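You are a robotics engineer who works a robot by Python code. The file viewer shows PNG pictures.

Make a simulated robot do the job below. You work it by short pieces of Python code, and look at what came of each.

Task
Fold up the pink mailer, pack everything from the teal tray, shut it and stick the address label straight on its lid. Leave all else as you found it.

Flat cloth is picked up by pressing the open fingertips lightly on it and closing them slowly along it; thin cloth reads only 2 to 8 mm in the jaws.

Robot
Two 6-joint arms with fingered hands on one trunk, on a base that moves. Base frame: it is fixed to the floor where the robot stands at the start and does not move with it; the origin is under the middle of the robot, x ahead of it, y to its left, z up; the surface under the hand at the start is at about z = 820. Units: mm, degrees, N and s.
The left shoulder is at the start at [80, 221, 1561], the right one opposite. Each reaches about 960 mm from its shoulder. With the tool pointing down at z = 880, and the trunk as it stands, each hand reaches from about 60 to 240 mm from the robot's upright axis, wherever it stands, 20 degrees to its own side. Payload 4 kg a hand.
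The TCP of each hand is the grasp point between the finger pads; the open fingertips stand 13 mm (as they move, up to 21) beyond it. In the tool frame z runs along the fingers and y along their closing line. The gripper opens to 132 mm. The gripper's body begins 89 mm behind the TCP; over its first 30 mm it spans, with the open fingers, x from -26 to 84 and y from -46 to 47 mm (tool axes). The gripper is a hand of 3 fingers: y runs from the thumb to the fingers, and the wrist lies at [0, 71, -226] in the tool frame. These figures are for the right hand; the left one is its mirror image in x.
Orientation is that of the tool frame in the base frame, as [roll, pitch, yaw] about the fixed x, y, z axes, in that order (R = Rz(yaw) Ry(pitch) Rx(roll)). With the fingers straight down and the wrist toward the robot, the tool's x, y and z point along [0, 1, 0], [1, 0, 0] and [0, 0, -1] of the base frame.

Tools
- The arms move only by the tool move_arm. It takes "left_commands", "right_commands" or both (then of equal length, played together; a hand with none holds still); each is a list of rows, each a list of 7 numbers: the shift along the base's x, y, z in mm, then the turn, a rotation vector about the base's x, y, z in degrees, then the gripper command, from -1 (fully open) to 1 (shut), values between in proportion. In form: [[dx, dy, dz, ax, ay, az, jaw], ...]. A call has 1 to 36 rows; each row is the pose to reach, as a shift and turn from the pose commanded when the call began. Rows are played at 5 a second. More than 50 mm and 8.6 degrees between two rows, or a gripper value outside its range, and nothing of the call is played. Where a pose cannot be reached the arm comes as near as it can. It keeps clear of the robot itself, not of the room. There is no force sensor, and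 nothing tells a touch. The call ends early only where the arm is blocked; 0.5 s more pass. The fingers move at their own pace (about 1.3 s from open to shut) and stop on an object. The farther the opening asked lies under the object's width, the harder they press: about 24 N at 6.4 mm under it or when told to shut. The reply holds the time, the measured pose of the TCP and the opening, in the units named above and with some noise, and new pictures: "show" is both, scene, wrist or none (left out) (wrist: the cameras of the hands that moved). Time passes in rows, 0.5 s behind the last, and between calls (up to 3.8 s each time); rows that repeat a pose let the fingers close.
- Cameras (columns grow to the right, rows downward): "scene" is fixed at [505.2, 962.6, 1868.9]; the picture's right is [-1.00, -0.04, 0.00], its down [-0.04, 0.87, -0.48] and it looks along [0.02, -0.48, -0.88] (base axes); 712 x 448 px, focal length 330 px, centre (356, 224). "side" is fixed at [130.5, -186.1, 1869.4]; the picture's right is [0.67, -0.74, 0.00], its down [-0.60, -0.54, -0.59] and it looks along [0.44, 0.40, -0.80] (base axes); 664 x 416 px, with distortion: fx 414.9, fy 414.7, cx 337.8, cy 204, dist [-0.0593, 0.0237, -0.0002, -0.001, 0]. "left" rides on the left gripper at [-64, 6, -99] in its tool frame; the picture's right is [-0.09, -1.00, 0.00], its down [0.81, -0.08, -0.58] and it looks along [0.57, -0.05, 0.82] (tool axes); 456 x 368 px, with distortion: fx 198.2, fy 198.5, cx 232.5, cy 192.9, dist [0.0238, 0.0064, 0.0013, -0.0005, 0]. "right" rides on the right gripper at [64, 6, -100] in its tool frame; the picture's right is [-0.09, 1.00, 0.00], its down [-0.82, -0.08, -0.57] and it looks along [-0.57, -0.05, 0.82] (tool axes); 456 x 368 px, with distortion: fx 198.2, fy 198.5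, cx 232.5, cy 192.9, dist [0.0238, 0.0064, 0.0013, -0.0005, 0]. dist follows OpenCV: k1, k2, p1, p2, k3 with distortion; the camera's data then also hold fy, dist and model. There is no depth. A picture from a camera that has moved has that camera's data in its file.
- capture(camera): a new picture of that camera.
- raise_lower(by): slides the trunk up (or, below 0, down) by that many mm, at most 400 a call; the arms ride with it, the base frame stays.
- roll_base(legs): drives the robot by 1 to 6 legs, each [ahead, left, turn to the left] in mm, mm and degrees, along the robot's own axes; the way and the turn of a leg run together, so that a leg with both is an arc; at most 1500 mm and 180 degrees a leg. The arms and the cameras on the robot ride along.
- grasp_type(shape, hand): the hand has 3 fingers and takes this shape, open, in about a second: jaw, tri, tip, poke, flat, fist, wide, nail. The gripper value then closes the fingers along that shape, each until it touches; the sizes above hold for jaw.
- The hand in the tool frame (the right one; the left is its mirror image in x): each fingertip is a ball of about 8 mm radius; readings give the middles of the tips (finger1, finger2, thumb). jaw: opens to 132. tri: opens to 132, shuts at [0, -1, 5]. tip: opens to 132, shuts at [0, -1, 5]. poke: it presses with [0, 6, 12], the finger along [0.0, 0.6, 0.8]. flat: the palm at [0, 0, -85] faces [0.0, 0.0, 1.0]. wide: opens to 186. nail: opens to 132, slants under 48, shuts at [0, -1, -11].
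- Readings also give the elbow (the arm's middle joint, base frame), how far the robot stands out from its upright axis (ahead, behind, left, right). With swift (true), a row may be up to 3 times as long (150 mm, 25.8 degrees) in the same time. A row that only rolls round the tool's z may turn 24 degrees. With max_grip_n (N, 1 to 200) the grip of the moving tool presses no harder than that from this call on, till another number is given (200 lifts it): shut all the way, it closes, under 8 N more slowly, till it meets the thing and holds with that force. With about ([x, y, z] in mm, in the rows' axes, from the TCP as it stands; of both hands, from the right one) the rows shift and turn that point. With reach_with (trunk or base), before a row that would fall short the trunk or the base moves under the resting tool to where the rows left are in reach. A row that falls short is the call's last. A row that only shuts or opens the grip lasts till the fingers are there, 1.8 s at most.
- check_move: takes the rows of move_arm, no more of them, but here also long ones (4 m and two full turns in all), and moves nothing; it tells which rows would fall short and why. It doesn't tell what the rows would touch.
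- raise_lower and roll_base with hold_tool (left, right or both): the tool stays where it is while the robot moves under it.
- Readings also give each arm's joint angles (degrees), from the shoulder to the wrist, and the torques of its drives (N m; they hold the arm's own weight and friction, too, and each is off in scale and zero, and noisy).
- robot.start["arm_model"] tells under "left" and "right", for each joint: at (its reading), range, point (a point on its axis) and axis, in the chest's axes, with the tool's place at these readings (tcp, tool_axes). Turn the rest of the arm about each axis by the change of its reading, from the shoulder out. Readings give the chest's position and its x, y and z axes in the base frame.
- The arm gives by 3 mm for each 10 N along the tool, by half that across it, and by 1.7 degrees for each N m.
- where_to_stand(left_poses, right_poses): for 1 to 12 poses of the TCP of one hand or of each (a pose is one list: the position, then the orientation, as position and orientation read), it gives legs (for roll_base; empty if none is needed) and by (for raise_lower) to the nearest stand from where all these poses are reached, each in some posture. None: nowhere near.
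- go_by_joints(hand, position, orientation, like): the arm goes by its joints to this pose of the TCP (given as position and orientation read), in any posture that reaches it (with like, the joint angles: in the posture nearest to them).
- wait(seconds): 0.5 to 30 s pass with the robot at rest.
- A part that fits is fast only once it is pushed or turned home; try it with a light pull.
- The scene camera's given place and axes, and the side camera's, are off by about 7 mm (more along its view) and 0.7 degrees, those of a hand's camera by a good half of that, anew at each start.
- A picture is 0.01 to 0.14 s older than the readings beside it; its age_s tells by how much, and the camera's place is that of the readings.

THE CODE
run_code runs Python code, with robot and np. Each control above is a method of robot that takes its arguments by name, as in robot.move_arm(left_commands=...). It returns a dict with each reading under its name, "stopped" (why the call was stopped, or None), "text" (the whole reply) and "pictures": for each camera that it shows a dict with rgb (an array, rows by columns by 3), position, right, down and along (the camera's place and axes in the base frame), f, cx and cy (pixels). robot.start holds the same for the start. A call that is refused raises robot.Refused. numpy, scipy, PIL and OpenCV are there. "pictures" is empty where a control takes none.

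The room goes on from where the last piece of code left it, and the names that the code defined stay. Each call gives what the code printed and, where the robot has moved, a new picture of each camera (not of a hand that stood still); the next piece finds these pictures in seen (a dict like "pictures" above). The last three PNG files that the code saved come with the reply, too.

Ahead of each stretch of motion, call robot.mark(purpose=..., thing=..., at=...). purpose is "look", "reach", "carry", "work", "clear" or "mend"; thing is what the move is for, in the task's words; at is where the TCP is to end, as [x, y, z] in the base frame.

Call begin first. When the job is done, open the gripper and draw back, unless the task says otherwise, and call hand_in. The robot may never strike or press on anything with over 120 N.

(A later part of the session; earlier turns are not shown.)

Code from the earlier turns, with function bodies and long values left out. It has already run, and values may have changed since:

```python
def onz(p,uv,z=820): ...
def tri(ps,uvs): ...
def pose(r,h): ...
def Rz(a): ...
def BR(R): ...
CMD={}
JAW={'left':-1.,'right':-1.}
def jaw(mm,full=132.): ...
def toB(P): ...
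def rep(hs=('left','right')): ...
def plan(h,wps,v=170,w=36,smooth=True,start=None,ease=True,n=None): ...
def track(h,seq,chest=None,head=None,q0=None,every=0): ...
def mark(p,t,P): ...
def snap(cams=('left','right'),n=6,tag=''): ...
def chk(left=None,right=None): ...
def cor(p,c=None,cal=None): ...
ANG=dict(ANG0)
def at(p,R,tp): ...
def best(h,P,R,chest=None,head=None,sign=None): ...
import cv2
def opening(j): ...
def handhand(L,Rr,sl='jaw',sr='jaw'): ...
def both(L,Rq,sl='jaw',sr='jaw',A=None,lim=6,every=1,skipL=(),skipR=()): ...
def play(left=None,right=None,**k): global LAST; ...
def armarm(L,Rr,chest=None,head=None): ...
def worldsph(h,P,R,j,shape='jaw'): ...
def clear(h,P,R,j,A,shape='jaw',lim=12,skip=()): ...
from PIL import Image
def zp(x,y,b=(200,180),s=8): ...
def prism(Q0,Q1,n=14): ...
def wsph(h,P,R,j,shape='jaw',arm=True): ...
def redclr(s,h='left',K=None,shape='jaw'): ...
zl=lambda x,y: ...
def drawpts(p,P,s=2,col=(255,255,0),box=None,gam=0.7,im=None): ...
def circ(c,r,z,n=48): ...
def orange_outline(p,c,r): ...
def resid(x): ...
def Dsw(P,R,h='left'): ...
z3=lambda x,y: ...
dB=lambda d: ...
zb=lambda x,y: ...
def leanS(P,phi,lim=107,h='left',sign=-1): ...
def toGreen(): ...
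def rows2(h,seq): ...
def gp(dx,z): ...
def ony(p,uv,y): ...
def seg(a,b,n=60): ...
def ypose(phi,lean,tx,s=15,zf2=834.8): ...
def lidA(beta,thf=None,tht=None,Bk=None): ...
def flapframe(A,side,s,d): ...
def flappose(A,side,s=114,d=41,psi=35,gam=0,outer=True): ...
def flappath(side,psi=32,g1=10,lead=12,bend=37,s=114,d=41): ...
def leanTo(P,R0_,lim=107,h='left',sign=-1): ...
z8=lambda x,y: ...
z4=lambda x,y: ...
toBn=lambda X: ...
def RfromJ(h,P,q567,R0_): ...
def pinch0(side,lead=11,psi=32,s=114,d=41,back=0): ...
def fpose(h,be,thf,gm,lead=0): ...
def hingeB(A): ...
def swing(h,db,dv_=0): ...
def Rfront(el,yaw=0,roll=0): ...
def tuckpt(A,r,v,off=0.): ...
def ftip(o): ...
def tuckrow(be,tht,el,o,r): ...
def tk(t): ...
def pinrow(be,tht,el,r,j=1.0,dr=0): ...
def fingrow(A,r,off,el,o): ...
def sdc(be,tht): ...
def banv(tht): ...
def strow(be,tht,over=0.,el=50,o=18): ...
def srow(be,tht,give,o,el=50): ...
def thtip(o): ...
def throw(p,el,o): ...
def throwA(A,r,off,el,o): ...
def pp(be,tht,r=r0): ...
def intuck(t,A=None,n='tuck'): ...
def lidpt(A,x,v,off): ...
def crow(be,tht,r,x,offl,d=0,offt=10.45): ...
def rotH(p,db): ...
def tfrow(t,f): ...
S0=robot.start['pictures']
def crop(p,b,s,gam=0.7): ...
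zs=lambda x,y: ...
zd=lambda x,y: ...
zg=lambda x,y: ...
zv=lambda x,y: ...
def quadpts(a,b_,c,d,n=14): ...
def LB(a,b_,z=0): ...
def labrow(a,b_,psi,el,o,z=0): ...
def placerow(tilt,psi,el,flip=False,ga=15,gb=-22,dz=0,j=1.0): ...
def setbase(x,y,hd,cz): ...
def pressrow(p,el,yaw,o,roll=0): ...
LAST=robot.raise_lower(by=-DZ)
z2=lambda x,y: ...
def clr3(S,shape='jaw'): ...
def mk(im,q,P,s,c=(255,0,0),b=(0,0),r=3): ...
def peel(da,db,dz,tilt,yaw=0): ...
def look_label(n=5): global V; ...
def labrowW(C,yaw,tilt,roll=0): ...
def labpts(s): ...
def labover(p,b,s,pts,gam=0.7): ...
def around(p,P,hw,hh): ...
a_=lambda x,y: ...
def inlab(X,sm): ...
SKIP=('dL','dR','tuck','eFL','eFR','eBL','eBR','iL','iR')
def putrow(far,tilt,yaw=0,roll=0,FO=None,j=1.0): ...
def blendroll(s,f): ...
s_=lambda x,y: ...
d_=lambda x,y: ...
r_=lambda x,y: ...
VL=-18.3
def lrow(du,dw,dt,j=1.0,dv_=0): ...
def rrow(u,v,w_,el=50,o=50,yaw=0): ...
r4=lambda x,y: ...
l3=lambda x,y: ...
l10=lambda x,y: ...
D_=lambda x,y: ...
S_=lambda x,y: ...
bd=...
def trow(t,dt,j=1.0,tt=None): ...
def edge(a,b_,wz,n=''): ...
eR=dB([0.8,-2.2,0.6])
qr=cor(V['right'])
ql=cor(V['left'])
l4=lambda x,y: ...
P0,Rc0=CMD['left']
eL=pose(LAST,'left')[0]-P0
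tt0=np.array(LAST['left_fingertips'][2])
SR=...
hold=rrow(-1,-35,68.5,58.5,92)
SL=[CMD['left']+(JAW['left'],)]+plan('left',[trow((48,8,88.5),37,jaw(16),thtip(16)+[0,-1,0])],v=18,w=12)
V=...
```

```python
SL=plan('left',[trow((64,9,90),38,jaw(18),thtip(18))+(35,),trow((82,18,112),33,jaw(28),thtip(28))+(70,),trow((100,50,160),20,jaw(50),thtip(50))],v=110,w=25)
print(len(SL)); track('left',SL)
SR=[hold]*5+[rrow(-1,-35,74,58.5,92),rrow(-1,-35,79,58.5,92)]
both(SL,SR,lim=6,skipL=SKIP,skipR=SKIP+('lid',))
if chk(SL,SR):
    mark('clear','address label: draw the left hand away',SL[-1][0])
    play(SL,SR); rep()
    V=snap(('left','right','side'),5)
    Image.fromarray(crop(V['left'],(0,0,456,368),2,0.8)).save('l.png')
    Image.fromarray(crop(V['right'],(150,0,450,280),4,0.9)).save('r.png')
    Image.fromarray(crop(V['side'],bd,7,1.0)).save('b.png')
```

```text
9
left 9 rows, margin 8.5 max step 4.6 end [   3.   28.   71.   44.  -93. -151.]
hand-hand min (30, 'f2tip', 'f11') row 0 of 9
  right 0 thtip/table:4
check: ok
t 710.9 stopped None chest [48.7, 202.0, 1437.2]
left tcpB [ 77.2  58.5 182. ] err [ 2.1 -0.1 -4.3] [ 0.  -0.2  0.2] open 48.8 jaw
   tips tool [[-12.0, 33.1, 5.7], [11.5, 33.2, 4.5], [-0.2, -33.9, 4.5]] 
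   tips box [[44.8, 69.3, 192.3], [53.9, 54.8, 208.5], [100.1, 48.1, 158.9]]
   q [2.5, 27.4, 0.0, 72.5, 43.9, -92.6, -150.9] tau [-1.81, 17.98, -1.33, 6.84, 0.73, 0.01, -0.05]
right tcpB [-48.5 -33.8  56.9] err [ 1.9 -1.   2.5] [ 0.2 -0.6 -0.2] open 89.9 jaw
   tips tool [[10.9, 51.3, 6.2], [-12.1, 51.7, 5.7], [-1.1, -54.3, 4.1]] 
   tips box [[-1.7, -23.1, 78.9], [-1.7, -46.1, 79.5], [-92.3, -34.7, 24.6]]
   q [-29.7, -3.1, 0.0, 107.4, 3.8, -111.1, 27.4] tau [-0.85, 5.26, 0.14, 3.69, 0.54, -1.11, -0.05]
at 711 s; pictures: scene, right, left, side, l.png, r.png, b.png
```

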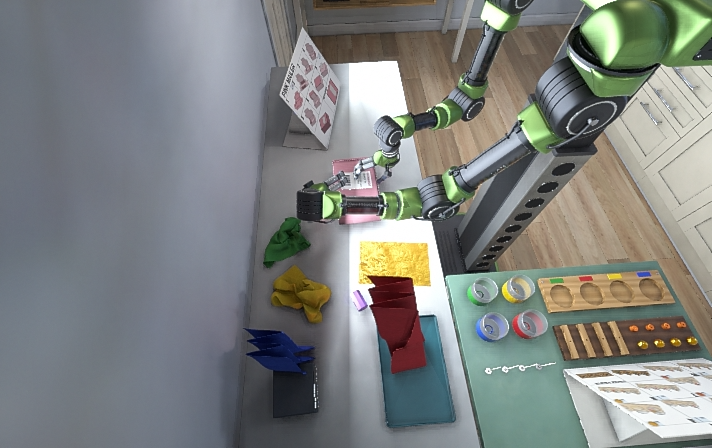

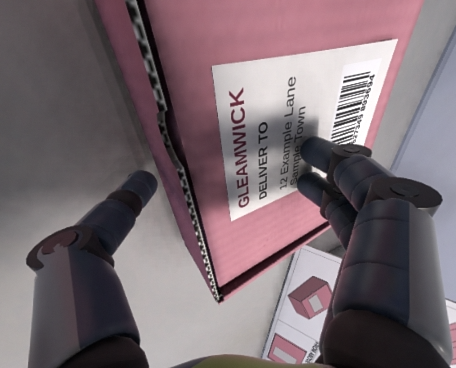

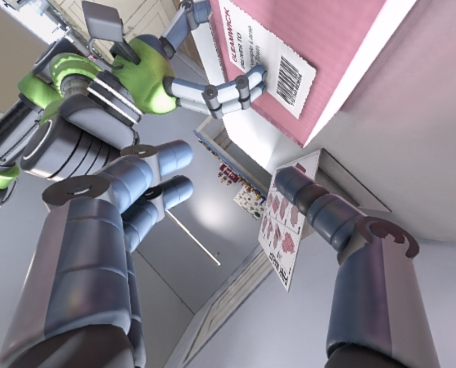

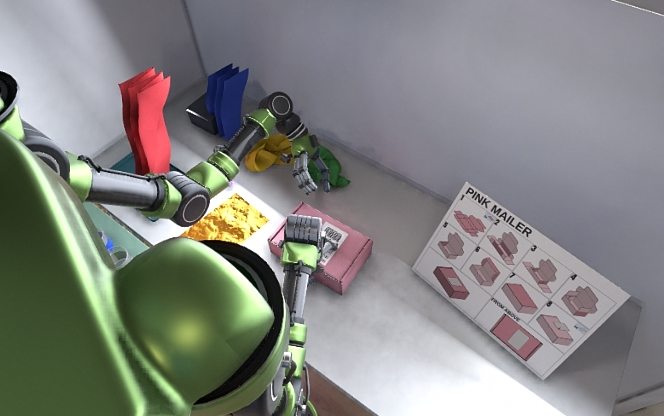

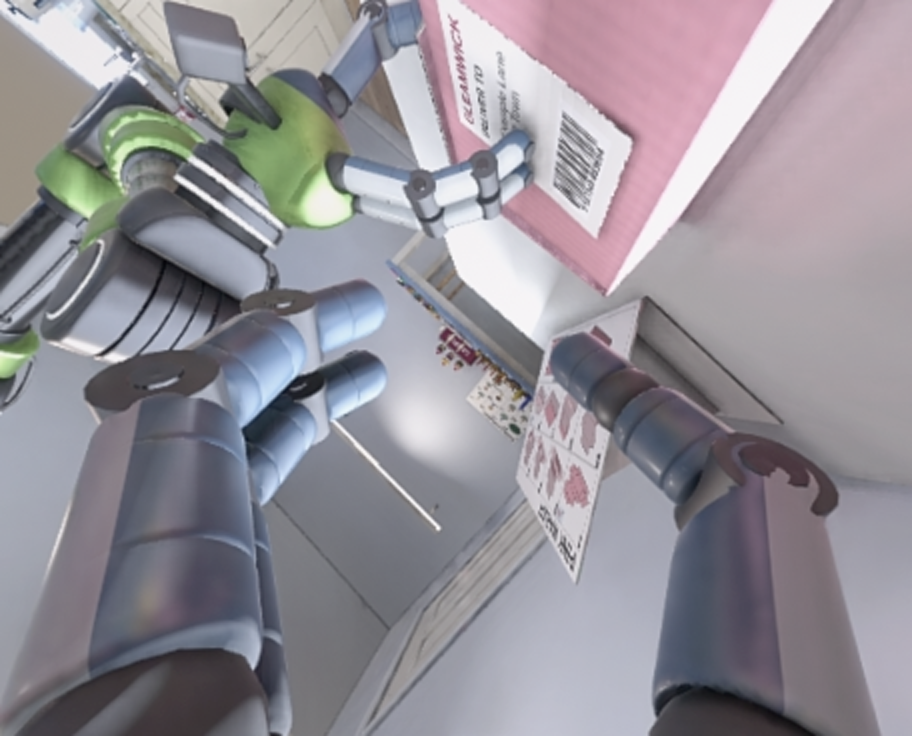

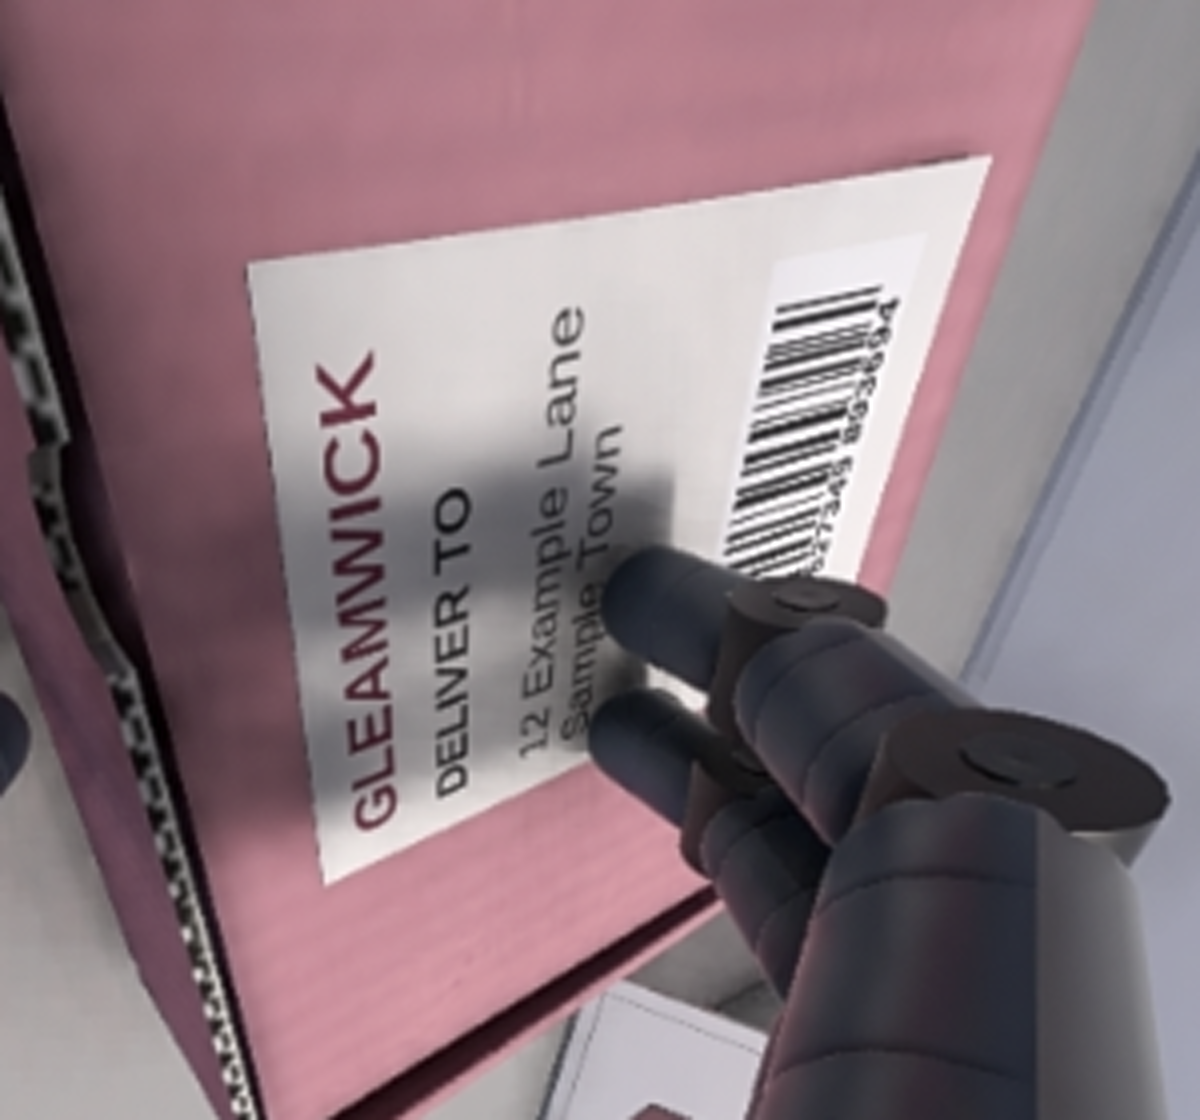

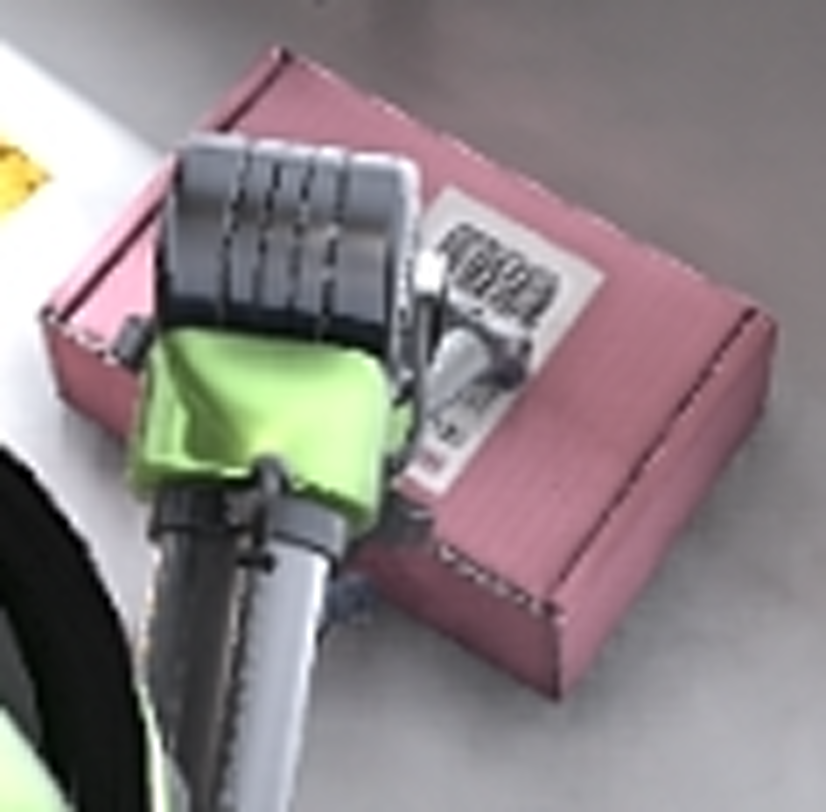

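```python
def prow(u,v,w_,el=57,o=0):
    P,R=at((u,v,w_),Rfront(el),thtip(o)); return (P-eR,R,jaw(o) if o else 1.0)
SR=plan('right',[rrow(-2,-35,100,58,88)+(90,),prow(-86,-35,88,57,50),prow(-30,-36,104,57,8),prow(36,-37,98,57,0),prow(44,-37,85,57,0)+(50,),prow(44,-37,78.5,57,0)+(18,)],v=130,w=20)
PL,RL=CMD['left']
SL=plan('left',[(PL+dB([-10,130,55]),Rz(20)@RL,jaw(100))],v=130,w=20)
both(SL,SR,lim=8,skipL=SKIP,skipR=SKIP); track('right',SR); track('left',SL); clr3(SL); print(min(armarm(a,b_) for a,b_ in zip(SL+[SL[-1]]*20,SR)))
print([tuple(np.round(toB(s[0]+eR+s[1]@thtip(opening(s[2])))[[0,2]])) for s in SR])
chk(SL,SR)
```

```text
hand-hand min (121, 'f1tip', 'f11') row 0 of 12
  right 0 f1tip/lid:3 f2tip/lid:3
  right 1 thtip/F:6
  right 8 thtip/lid:6
  right 9 thtip/lid:-1 th2/lid:2 f1tip/lid:7 f2tip/lid:7
  right 10 thtip/lid:-5 th2/lid:-2 f1tip/lid:3 f2tip/lid:3
  right 11 thtip/lid:-6 th2/lid:-3 f1tip/lid:2 f2tip/lid:2 f12/lid:8 f22/lid:8
right 12 rows, margin -4.6 max step 5.3 end [ -24.   11.   95.    3. -113.   22.]
left 7 rows, margin 14.8 max step 4.4 end [  19.   20.   93.   44. -100. -139.]
red (53, 'wrist') row 6; blue (191, 'neck') row 6; side (189, 'fore') row 6; yel (142, 'cam') row 1; low 981.0 armarm 283
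282
[(-93.0, 32.0), (-90.0, 52.0), (-89.0, 78.0), (-80.0, 92.0), (-52.0, 100.0), (-22.0, 104.0), (10.0, 102.0), (34.0, 99.0), (42.0, 91.0), (44.0, 83.0), (44.0, 79.0), (44.0, 78.0)]
check: right hand would fall short: row 3, 4, 5, 6, 7, 8 (row 3: joint 5 at its end (1 is at the shoulder); short by 22.0 mm and 0.0 degrees; another posture of the arm reaches the last pose; with reach_with the robot looks for a place from which the rows are in reach)
left fingertips at the last pose, as now bent (base frame): [[545.0, 440.0, 1070.0], [560.0, 431.0, 1086.0], [603.0, 449.0, 1037.0]]
right fingertips at the last pose, as now bent (base frame): [[641.0, 239.0, 930.0], [645.0, 216.0, 930.0], [554.0, 213.0, 874.0]]
at 711 s; pictures: scene, side
```

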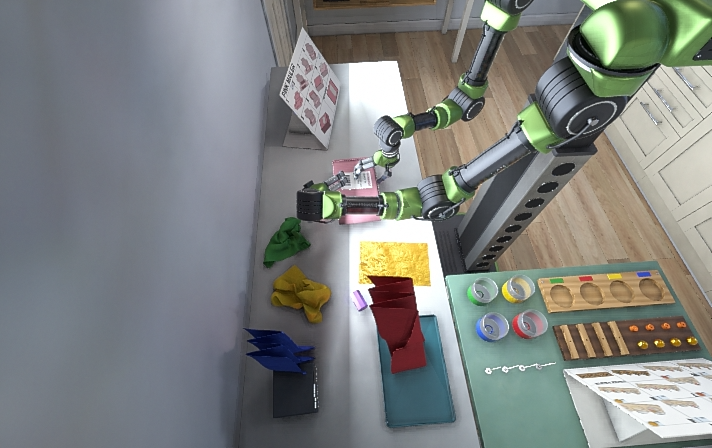

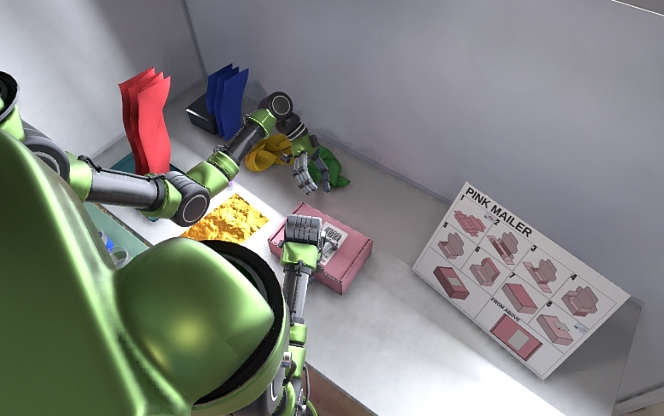

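```python
SR=plan('right',[rrow(-8,-35,102,55,88)+(70,),prow(-92,-35,88,48,56),prow(-35,-36,106,48,10),prow(34,-37,99,50,0),prow(44,-37,85,50,0)+(50,),prow(44,-37,78.5,50,0)+(16,)],v=115,w=20)
SL=plan('left',[(PL+dB([-10,110,55]),Rz(20)@RL,jaw(100))],v=110,w=20)
both(SL,SR,lim=6,skipL=SKIP,skipR=SKIP); track('right',SR); clr3(SL)
if chk(SL,SR):
    mark('work','address label: press its last third onto the lid',SR[-1][0])
    play(SL,SR); rep()
    V=snap(('right','side'),5)
    Image.fromarray(crop(V['right'],(60,0,400,300),3,0.9)).save('r.png')
```

```text
hand-hand min (123, 'f1tip', 'f11') row 0 of 14
  right 0 f1tip/lid:0 f2tip/lid:0 f12/lid:5 f22/lid:5
  right 10 thtip/lid:3 th2/lid:5
  right 11 thtip/lid:-2 th2/lid:-0
  right 12 thtip/lid:-5 th2/lid:-3 f1tip/lid:5 f2tip/lid:5 th1/lid:6
  right 13 thtip/lid:-6 th2/lid:-4 f1tip/lid:4 f2tip/lid:4 th1/lid:5
right 14 rows, margin 3.8 max step 5.3 end [ -26.    7.   99.    0. -106.   22.]
red (71, 'wrist') row 6; blue (205, 'neck') row 6; side (190, 'fore') row 6; yel (145, 'cam') row 1; low 981.0 armarm 282
check: ok
t 714.3 stopped None chest [47.8, 202.3, 1437.7]
left tcpB [ 66.7 171.  238. ] err [ 1.7  2.3 -3.3] [-0.  0. -0.] open 101.1 jaw
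   tips tool [[-11.8, 58.3, 5.6], [11.9, 57.6, 6.1], [-0.4, -58.8, 5.6]] 
   tips box [[13.1, 168.8, 264.4], [27.0, 156.8, 279.4], [110.7, 169.4, 198.6]]
   q [17.1, 19.3, 0.0, 94.1, 43.8, -99.2, -137.9] tau [-1.65, 15.11, -1.43, 6.68, 0.69, 0.2, -0.02]
right tcpB [ 47.  -36.3  87.2] err [-0.5 -1.5  0.5] [ 0.1  0.2 -0.1] open 16.2 jaw
   tips tool [[11.3, 29.3, 5.8], [-12.1, 29.4, 6.3], [-0.7, -3.1, 3.2]] 
   tips box [[73.3, -25.1, 101.5], [73.6, -48.5, 101.2], [46.7, -37.0, 82.8]]
   q [-25.5, 6.2, 0.0, 100.3, 0.1, -106.5, 22.1] tau [0.05, 11.25, 1.13, 6.46, -0.1, 0.09, 0.08]
at 715 s; pictures: scene, right, left, side, r.png
```

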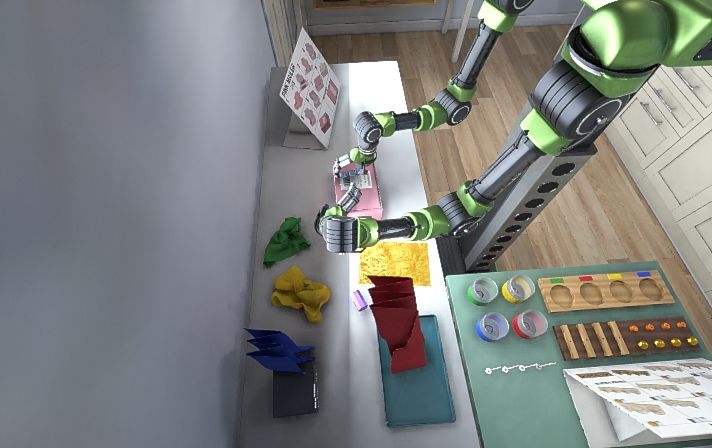

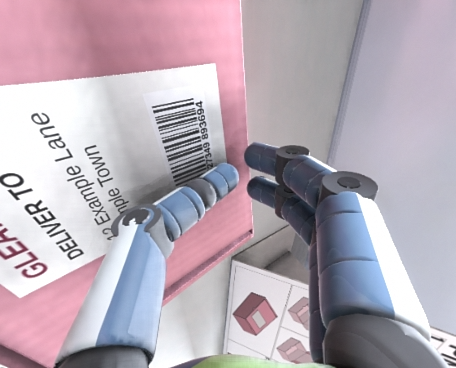

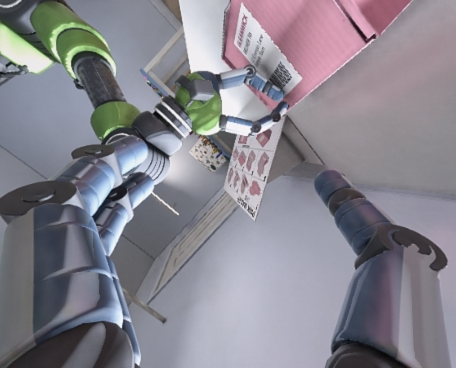

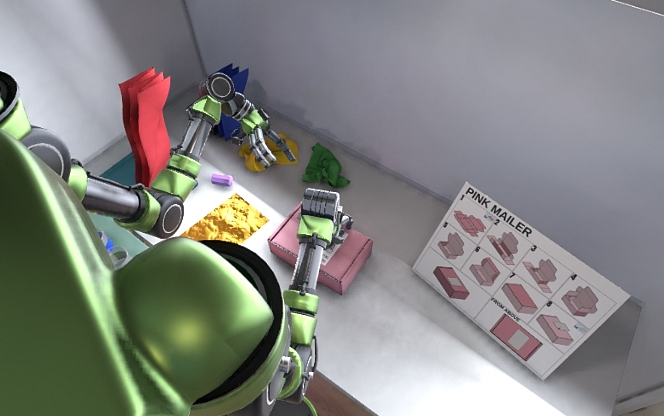

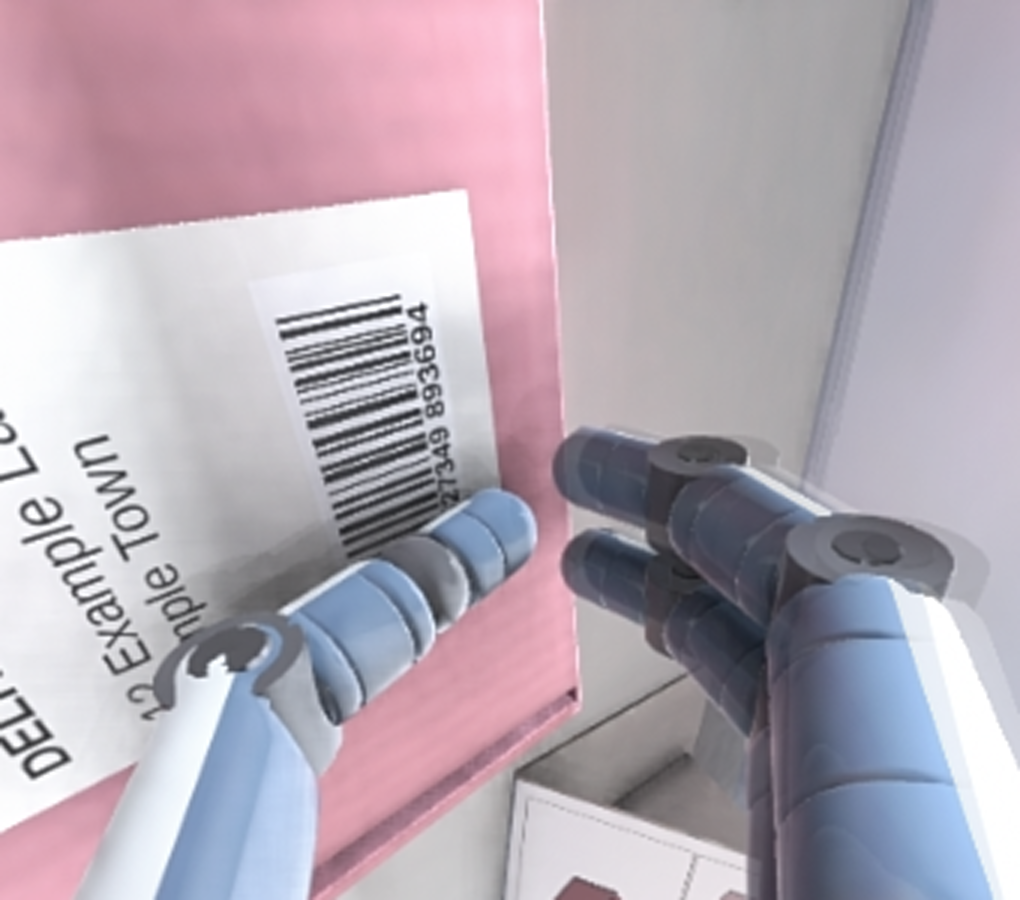

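```python
SR=plan('right',[prow(42,-36,74.5,50,0)+(14,),prow(41,-16,74,50,0)+(35,)],v=40,w=20)
mark('work','address label: rub it down',SR[-1][0])
play(None,SR); rep(('right',))
V=snap(('right','side'),3)
Image.fromarray(crop(V['right'],(60,0,400,300),3,0.9)).save('r.png')
```

```text
t 716.6 stopped None chest [47.9, 202.1, 1437.7]
right tcpB [ 44.9 -16.   82.5] err [ 0.4 -2.2  0.3] [ 0.1  0.1 -0.1] open 0.2 jaw
   tips tool [[11.7, 5.4, 5.8], [-11.7, 5.7, 5.1], [-0.3, 1.6, -0.1]] 
   tips box [[52.8, -4.3, 81.5], [52.5, -27.7, 82.2], [46.1, -16.3, 83.6]]
   q [-28.3, 7.0, 0.0, 98.4, 0.1, -105.4, 24.9] tau [-1.38, 11.55, 0.37, 5.69, 0.34, 0.08, -0.02]
at 717 s; pictures: scene, right, side, r.png
```

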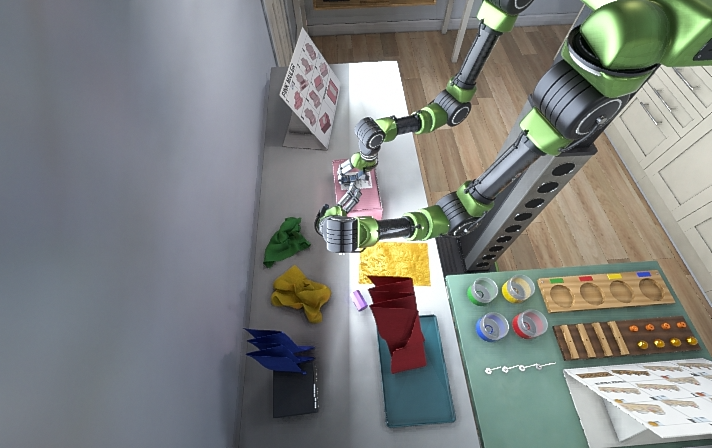

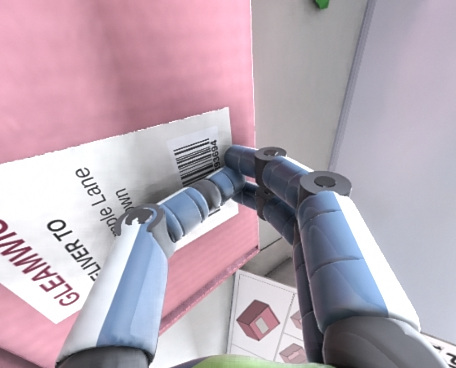

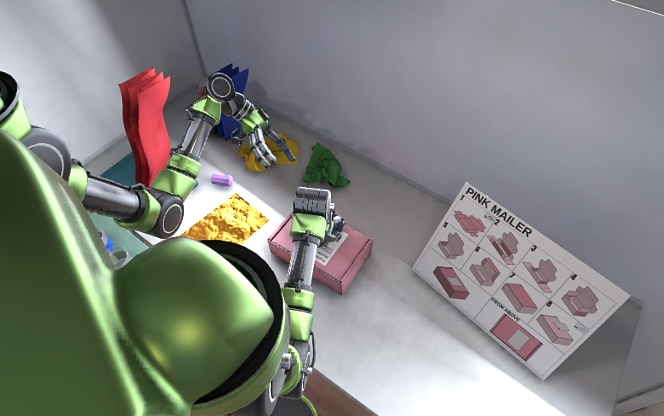

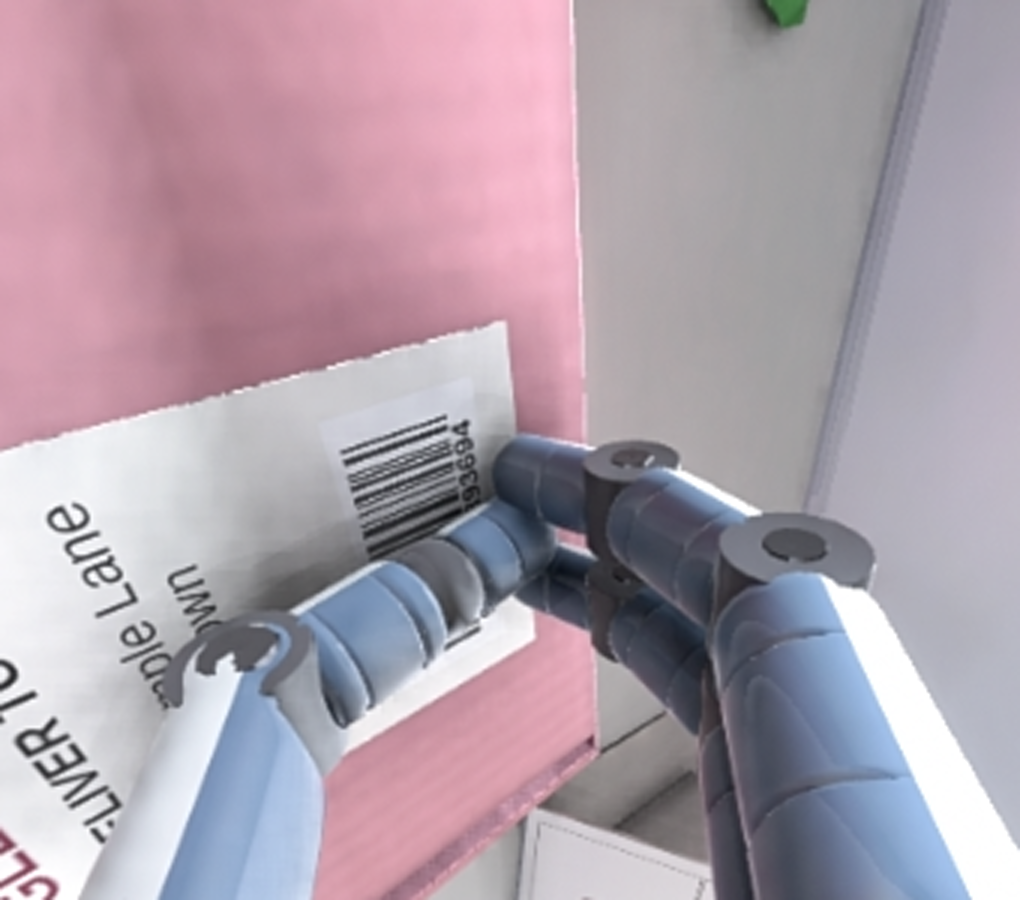

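```python
FT=np.array([0,5.5,5.4])
def srow(u,v,w_,el=53):
    P,R=at((u,v,w_),Rfront(el),FT); return (P-eR,R,1.0)
SR=plan('right',[srow(46,-14,75.5,52)+(16,)],v=16,w=20); track('right',SR)
mark('work','address label: press its back end down',SR[-1][0])
play(None,SR); rep(('right',))
SR=plan('right',[srow(20,-13,75,53),srow(-5,-12,74.3,53),srow(-46,-12,73.5,53)],v=50,w=20); track('right',SR)
print(clear('right',SR[-1][0]+[0,0,5],*SR[-1][1:],ANG,lim=12,skip=SKIP))
```

```text
right 5 rows, margin 8.9 max step 1.3 end [ -29.    8.   96.    1. -106.   25.]
t 717.9 stopped None chest [47.3, 202.0, 1437.8]
right tcpB [ 40.3 -14.5  80.5] err [ 2.7 -2.7  4.7] [ 0.1 -0.9 -0.5] open 0.2 jaw
   tips tool [[12.3, 8.5, 6.1], [-11.5, 8.7, 6.4], [0.0, 2.7, 1.2]] 
   tips box [[50.8, -2.3, 81.1], [51.0, -26.1, 81.0], [43.1, -14.5, 81.3]]
   q [-28.6, 7.2, 0.0, 98.1, 0.5, -106.3, 25.6] tau [-2.44, 4.27, 0.54, 2.23, 1.14, -1.32, -0.15]
right 11 rows, margin 6.5 max step 1.4 end [ -35.   -4.  110.    2. -108.   32.]
th2/lid:-9 th2/F:-5 thtip/lid:-4 f1tip/lid:-4 f2tip/lid:-4 f12/lid:1 f22/lid:1 th1/F:5 thtip/F:7 th1/lid:7
at 718 s; pictures: scene, right, side
```

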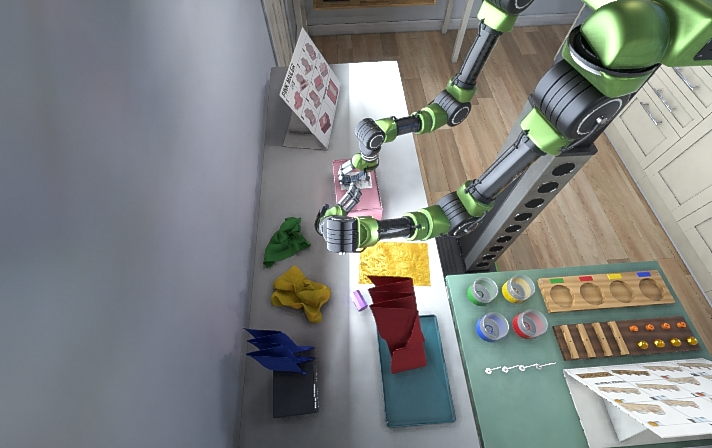

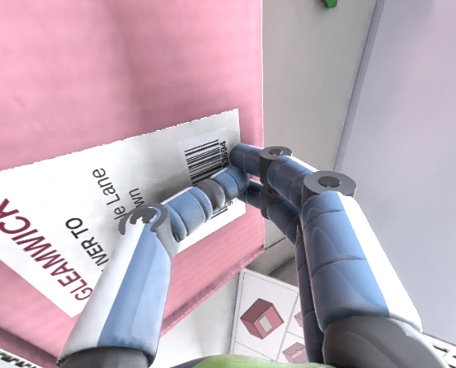

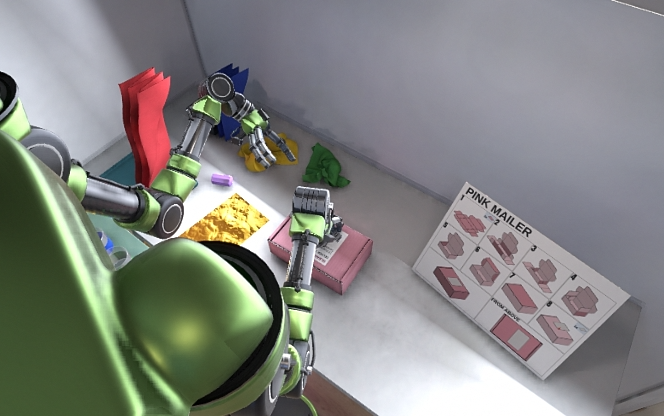

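```python
SR=plan('right',[srow(20,-13,76,53),srow(-5,-12,75,53),srow(-40,-12,74,53)],v=50,w=20)
mark('work','address label: smooth it along its length',SR[-1][0])
play(None,SR); rep(('right',))
SR=plan('right',[srow(-41,-12,92,51)+(50,),rrow(-75,-20,135,45,45)],v=110,w=20); track('right',SR)
both(None,SR[2:],lim=6,skipR=SKIP)
mark('clear','pink mailer: lift the hand off the label',SR[-1][0])
play(None,SR); rep(('right',))
V=snap(('right','left','side','scene'),8); VE=V
Image.fromarray(crop(V['right'],(130,0,400,280),4,0.9)).save('r.png')
Image.fromarray(np.hstack([crop(V['side'],bd,7,1.0),crop(V['scene'],(325,150,396,231),10,1.2)[:812] if False else cv2.resize(crop(V['scene'],(325,148,396,232),10,1.2),(686,812))])).save('b.png')
Image.fromarray(crop(V['left'],(190,0,420,150),5,1.0)).save('l.png')
```

```text
t 720.2 stopped None chest [47.4, 202.0, 1437.7]
right tcpB [-43.9 -12.   78.5] err [ 4.5 -2.2  4.1] [ 0.2 -0.7 -0.2] open 0.2 jaw
   tips tool [[11.8, 9.7, 5.9], [-11.8, 9.7, 5.7], [0.0, 2.7, 1.2]] 
   tips box [[-32.6, -0.2, 79.8], [-32.8, -23.8, 79.9], [-41.0, -12.0, 79.2]]
   q [-34.4, -3.6, 0.0, 110.3, 1.4, -108.6, 31.4] tau [-2.03, 2.17, 0.83, 3.14, 0.98, -1.43, 0.0]
right 6 rows, margin 5.8 max step 4.5 end [ -41.  -13.  124.   -3. -106.   37.]
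hand-hand min (162, 'f1tip', 'cam') row 0 of 4
  right 0 thtip/lid:1 th2/lid:3
  right 1 thtip/F:5 thtip/lid:5
t 721.9 stopped None chest [47.7, 202.0, 1437.7]
right tcpB [-99.1 -20.5 114.5] err [ 1.8 -2.7 -1.9] [-0.2  0.2 -0.2] open 45.2 jaw
   tips tool [[12.1, 29.5, 5.2], [-12.3, 29.9, 5.0], [0.6, -31.5, 4.8]] 
   tips box [[-74.5, -8.4, 131.6], [-74.4, -32.8, 132.1], [-118.1, -19.9, 88.9]]
   q [-41.6, -13.7, 0.0, 124.1, -3.3, -106.6, 37.1] tau [-0.2, 5.88, 0.44, 7.27, -0.13, 0.05, 0.09]
at 722 s; pictures: scene, right, side, r.png, b.png, l.png
```

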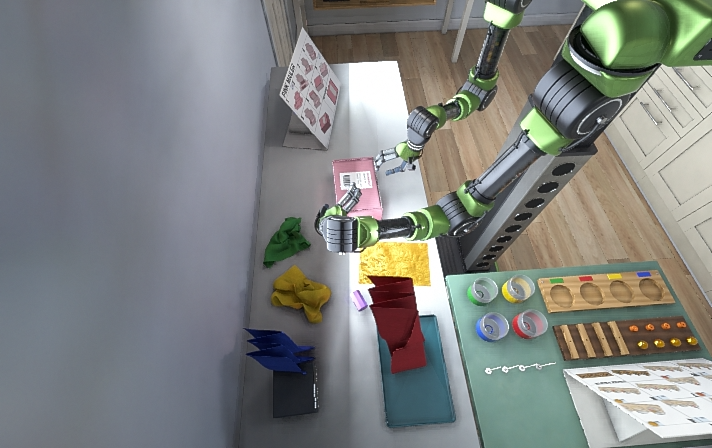

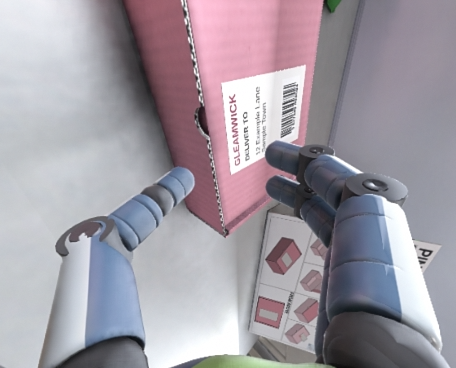

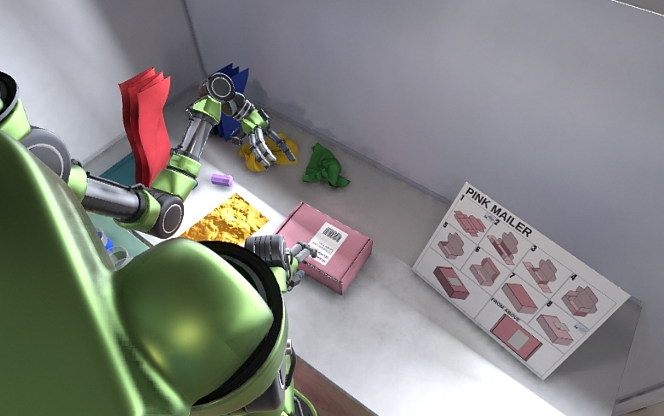

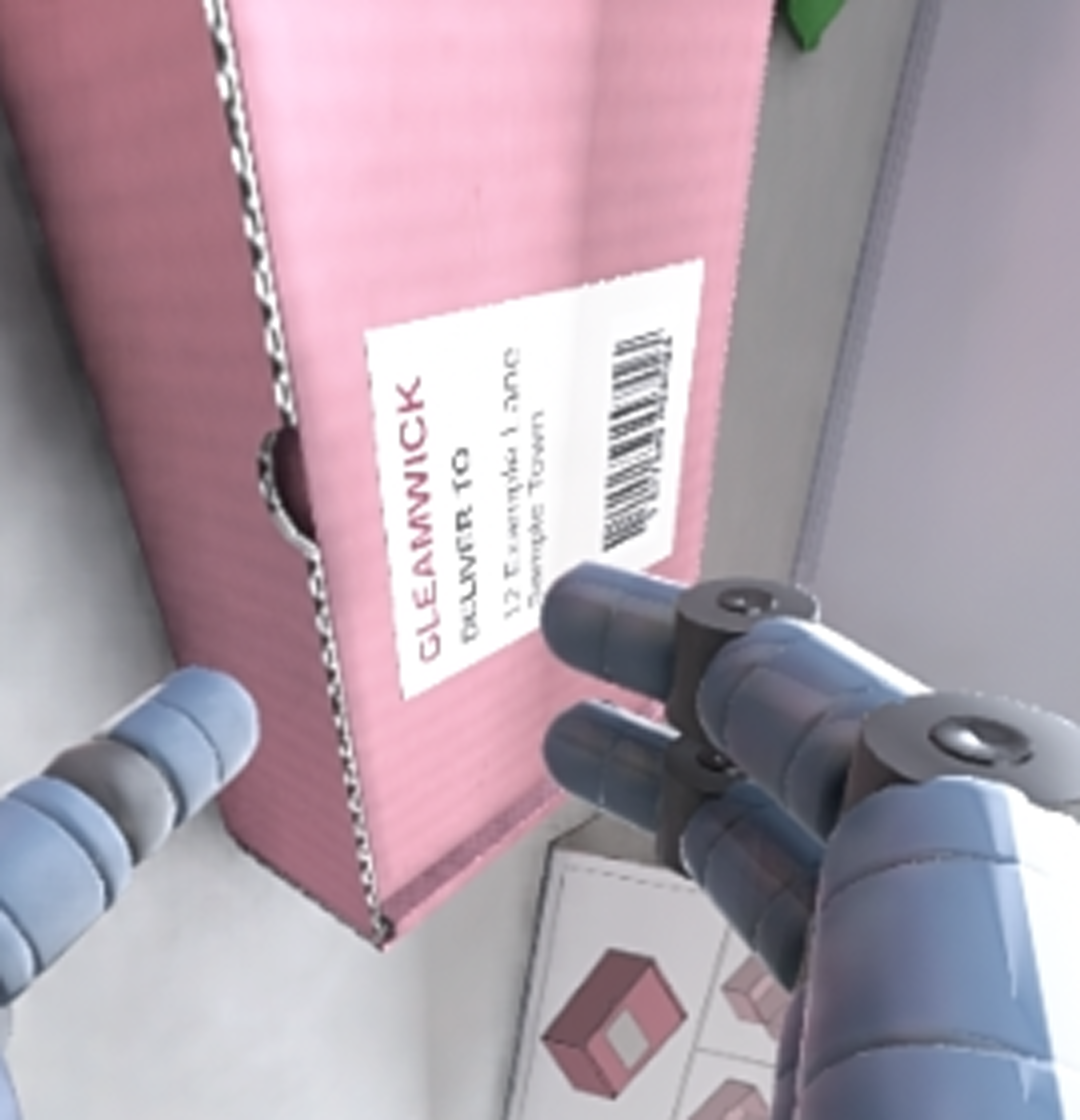

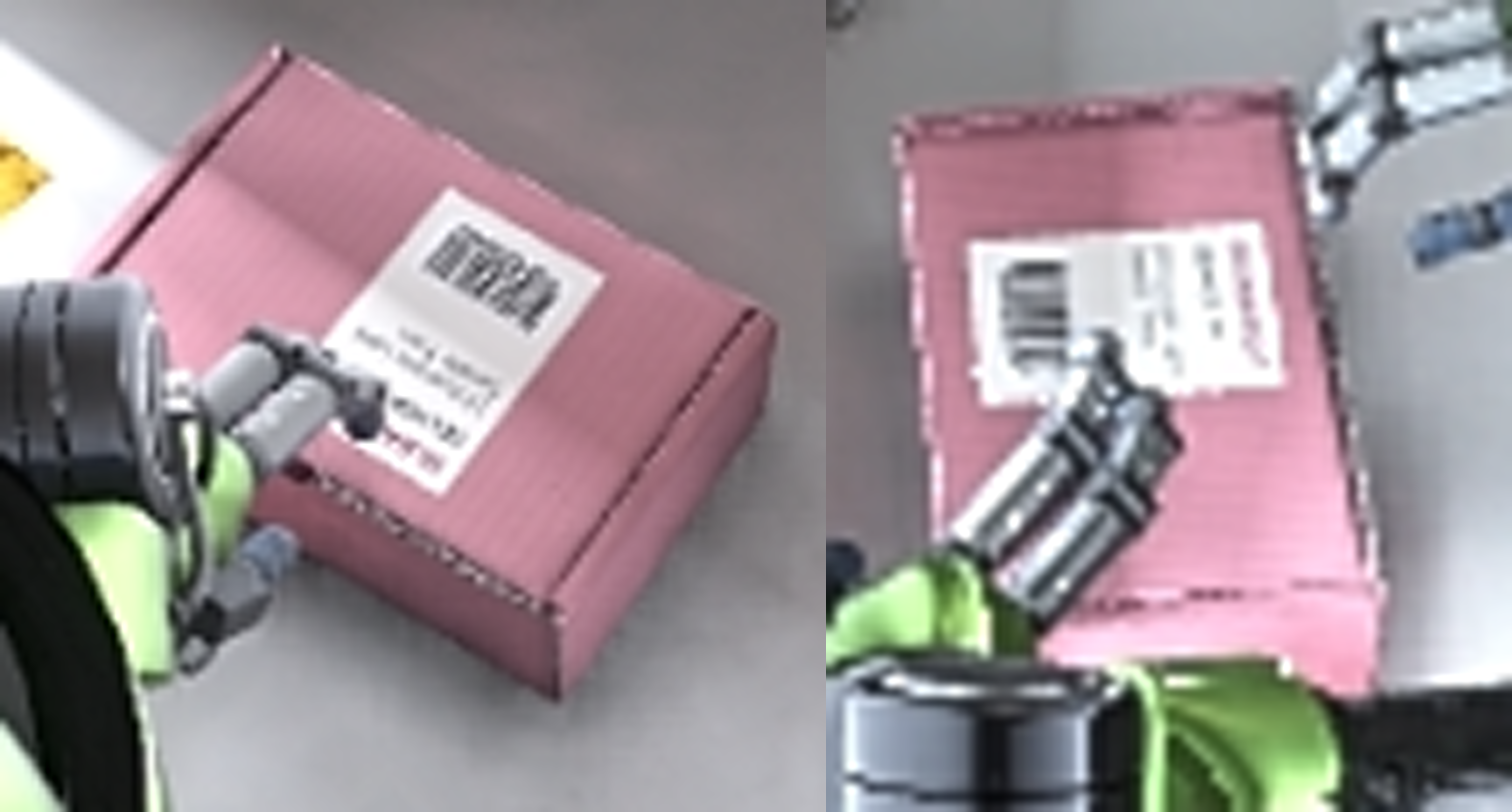

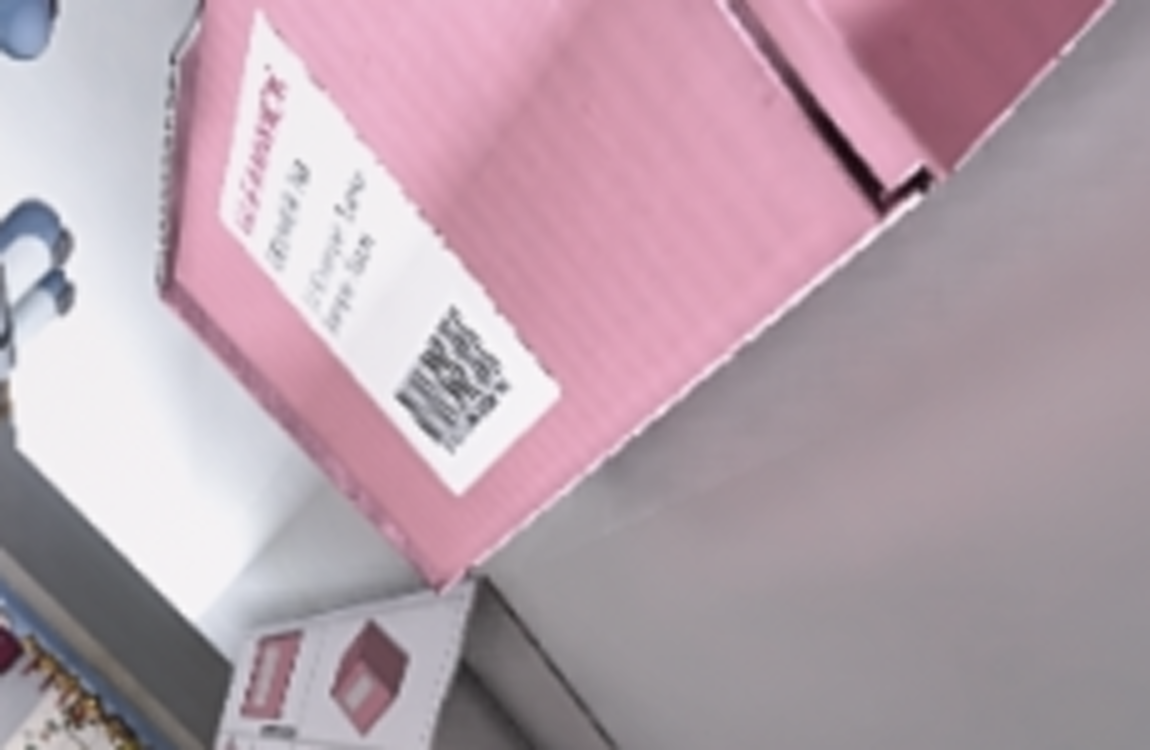

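```python
qr,qd,qs,ql=[cor(VE[c]) for c in ('right','side','scene','left')]
rr4=lambda x,y: zp(x,y,(130,0),4); l5=lambda x,y: zp(x,y,(190,0),5)
C_={}
for n,(ps,uv) in dict(FL=([qr,ql],[rr4(365,331),l5(258,8)]),FR=([qr,ql,qd],[rr4(404,700),l5(218,218),d_(440,495)]),BL=([qr,ql,qd],[rr4(704,259),l5(562,392),d_(448,187)]),BR=([qr,ql,qd],[rr4(673,556),l5(458,497),d_(606,273)])).items():
    X,e=tri(ps,uv); C_[n]=toB(X); print(n,np.round(C_[n],1),np.round(np.ravel(e),1))
for a,b_ in (('FL','FR'),('BL','BR')):
    d=C_[a]-C_[b_]; print(a,b_,'%.1f mm %.2f deg'%(np.linalg.norm(d),np.degrees(np.arctan2(-d[0],d[1]))))
for a,b_ in (('BL','FL'),('BR','FR')):
    d=C_[a]-C_[b_]; print(a,b_,'%.1f mm %.2f deg, slope %.1f'%(np.linalg.norm(d),np.degrees(np.arctan2(d[1],d[0])),np.degrees(np.arctan2(d[2],d[0]))))
E=[toB(x) for x in onz(qr,[rr4(213,10),rr4(376,925)],822+74.5)]; d=E[0]-E[1]; print('front wall yaw %.2f'%np.degrees(np.arctan2(-d[0],d[1])))
Image.fromarray(np.hstack([crop(S0['scene'],(235,50,475,440),3,0.8),crop(VE['scene'],(235,50,475,440),3,0.8)])).save('a.png')
Image.fromarray(np.hstack([crop(S0['scene'],(440,255,712,448),3,0.8),crop(VE['scene'],(440,255,712,448),3,0.8)])).save('b.png')
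```

```text
FL [-57.1  23.9  71.3] [-0. -0. -0.  0.]
FR [-58.2 -52.7  71.8] [ 0.4  0.8  0.4 -0.1 -0.2 -0. ]
BL [56.9 21.5 74.5] [ 0.1  0.6  0.3  0.3 -0.3  0.1]
BR [ 56.  -54.3  75.3] [ 0.3 -0.2  0.1  0.4 -0.2  0.4]
FL FR 76.6 mm -0.84 deg
BL BR 75.8 mm -0.67 deg
BL FL 114.0 mm -1.20 deg, slope 1.6
BR FR 114.2 mm -0.80 deg, slope 1.7
front wall yaw 0.03
at 722 s; pictures: a.png, b.png
```

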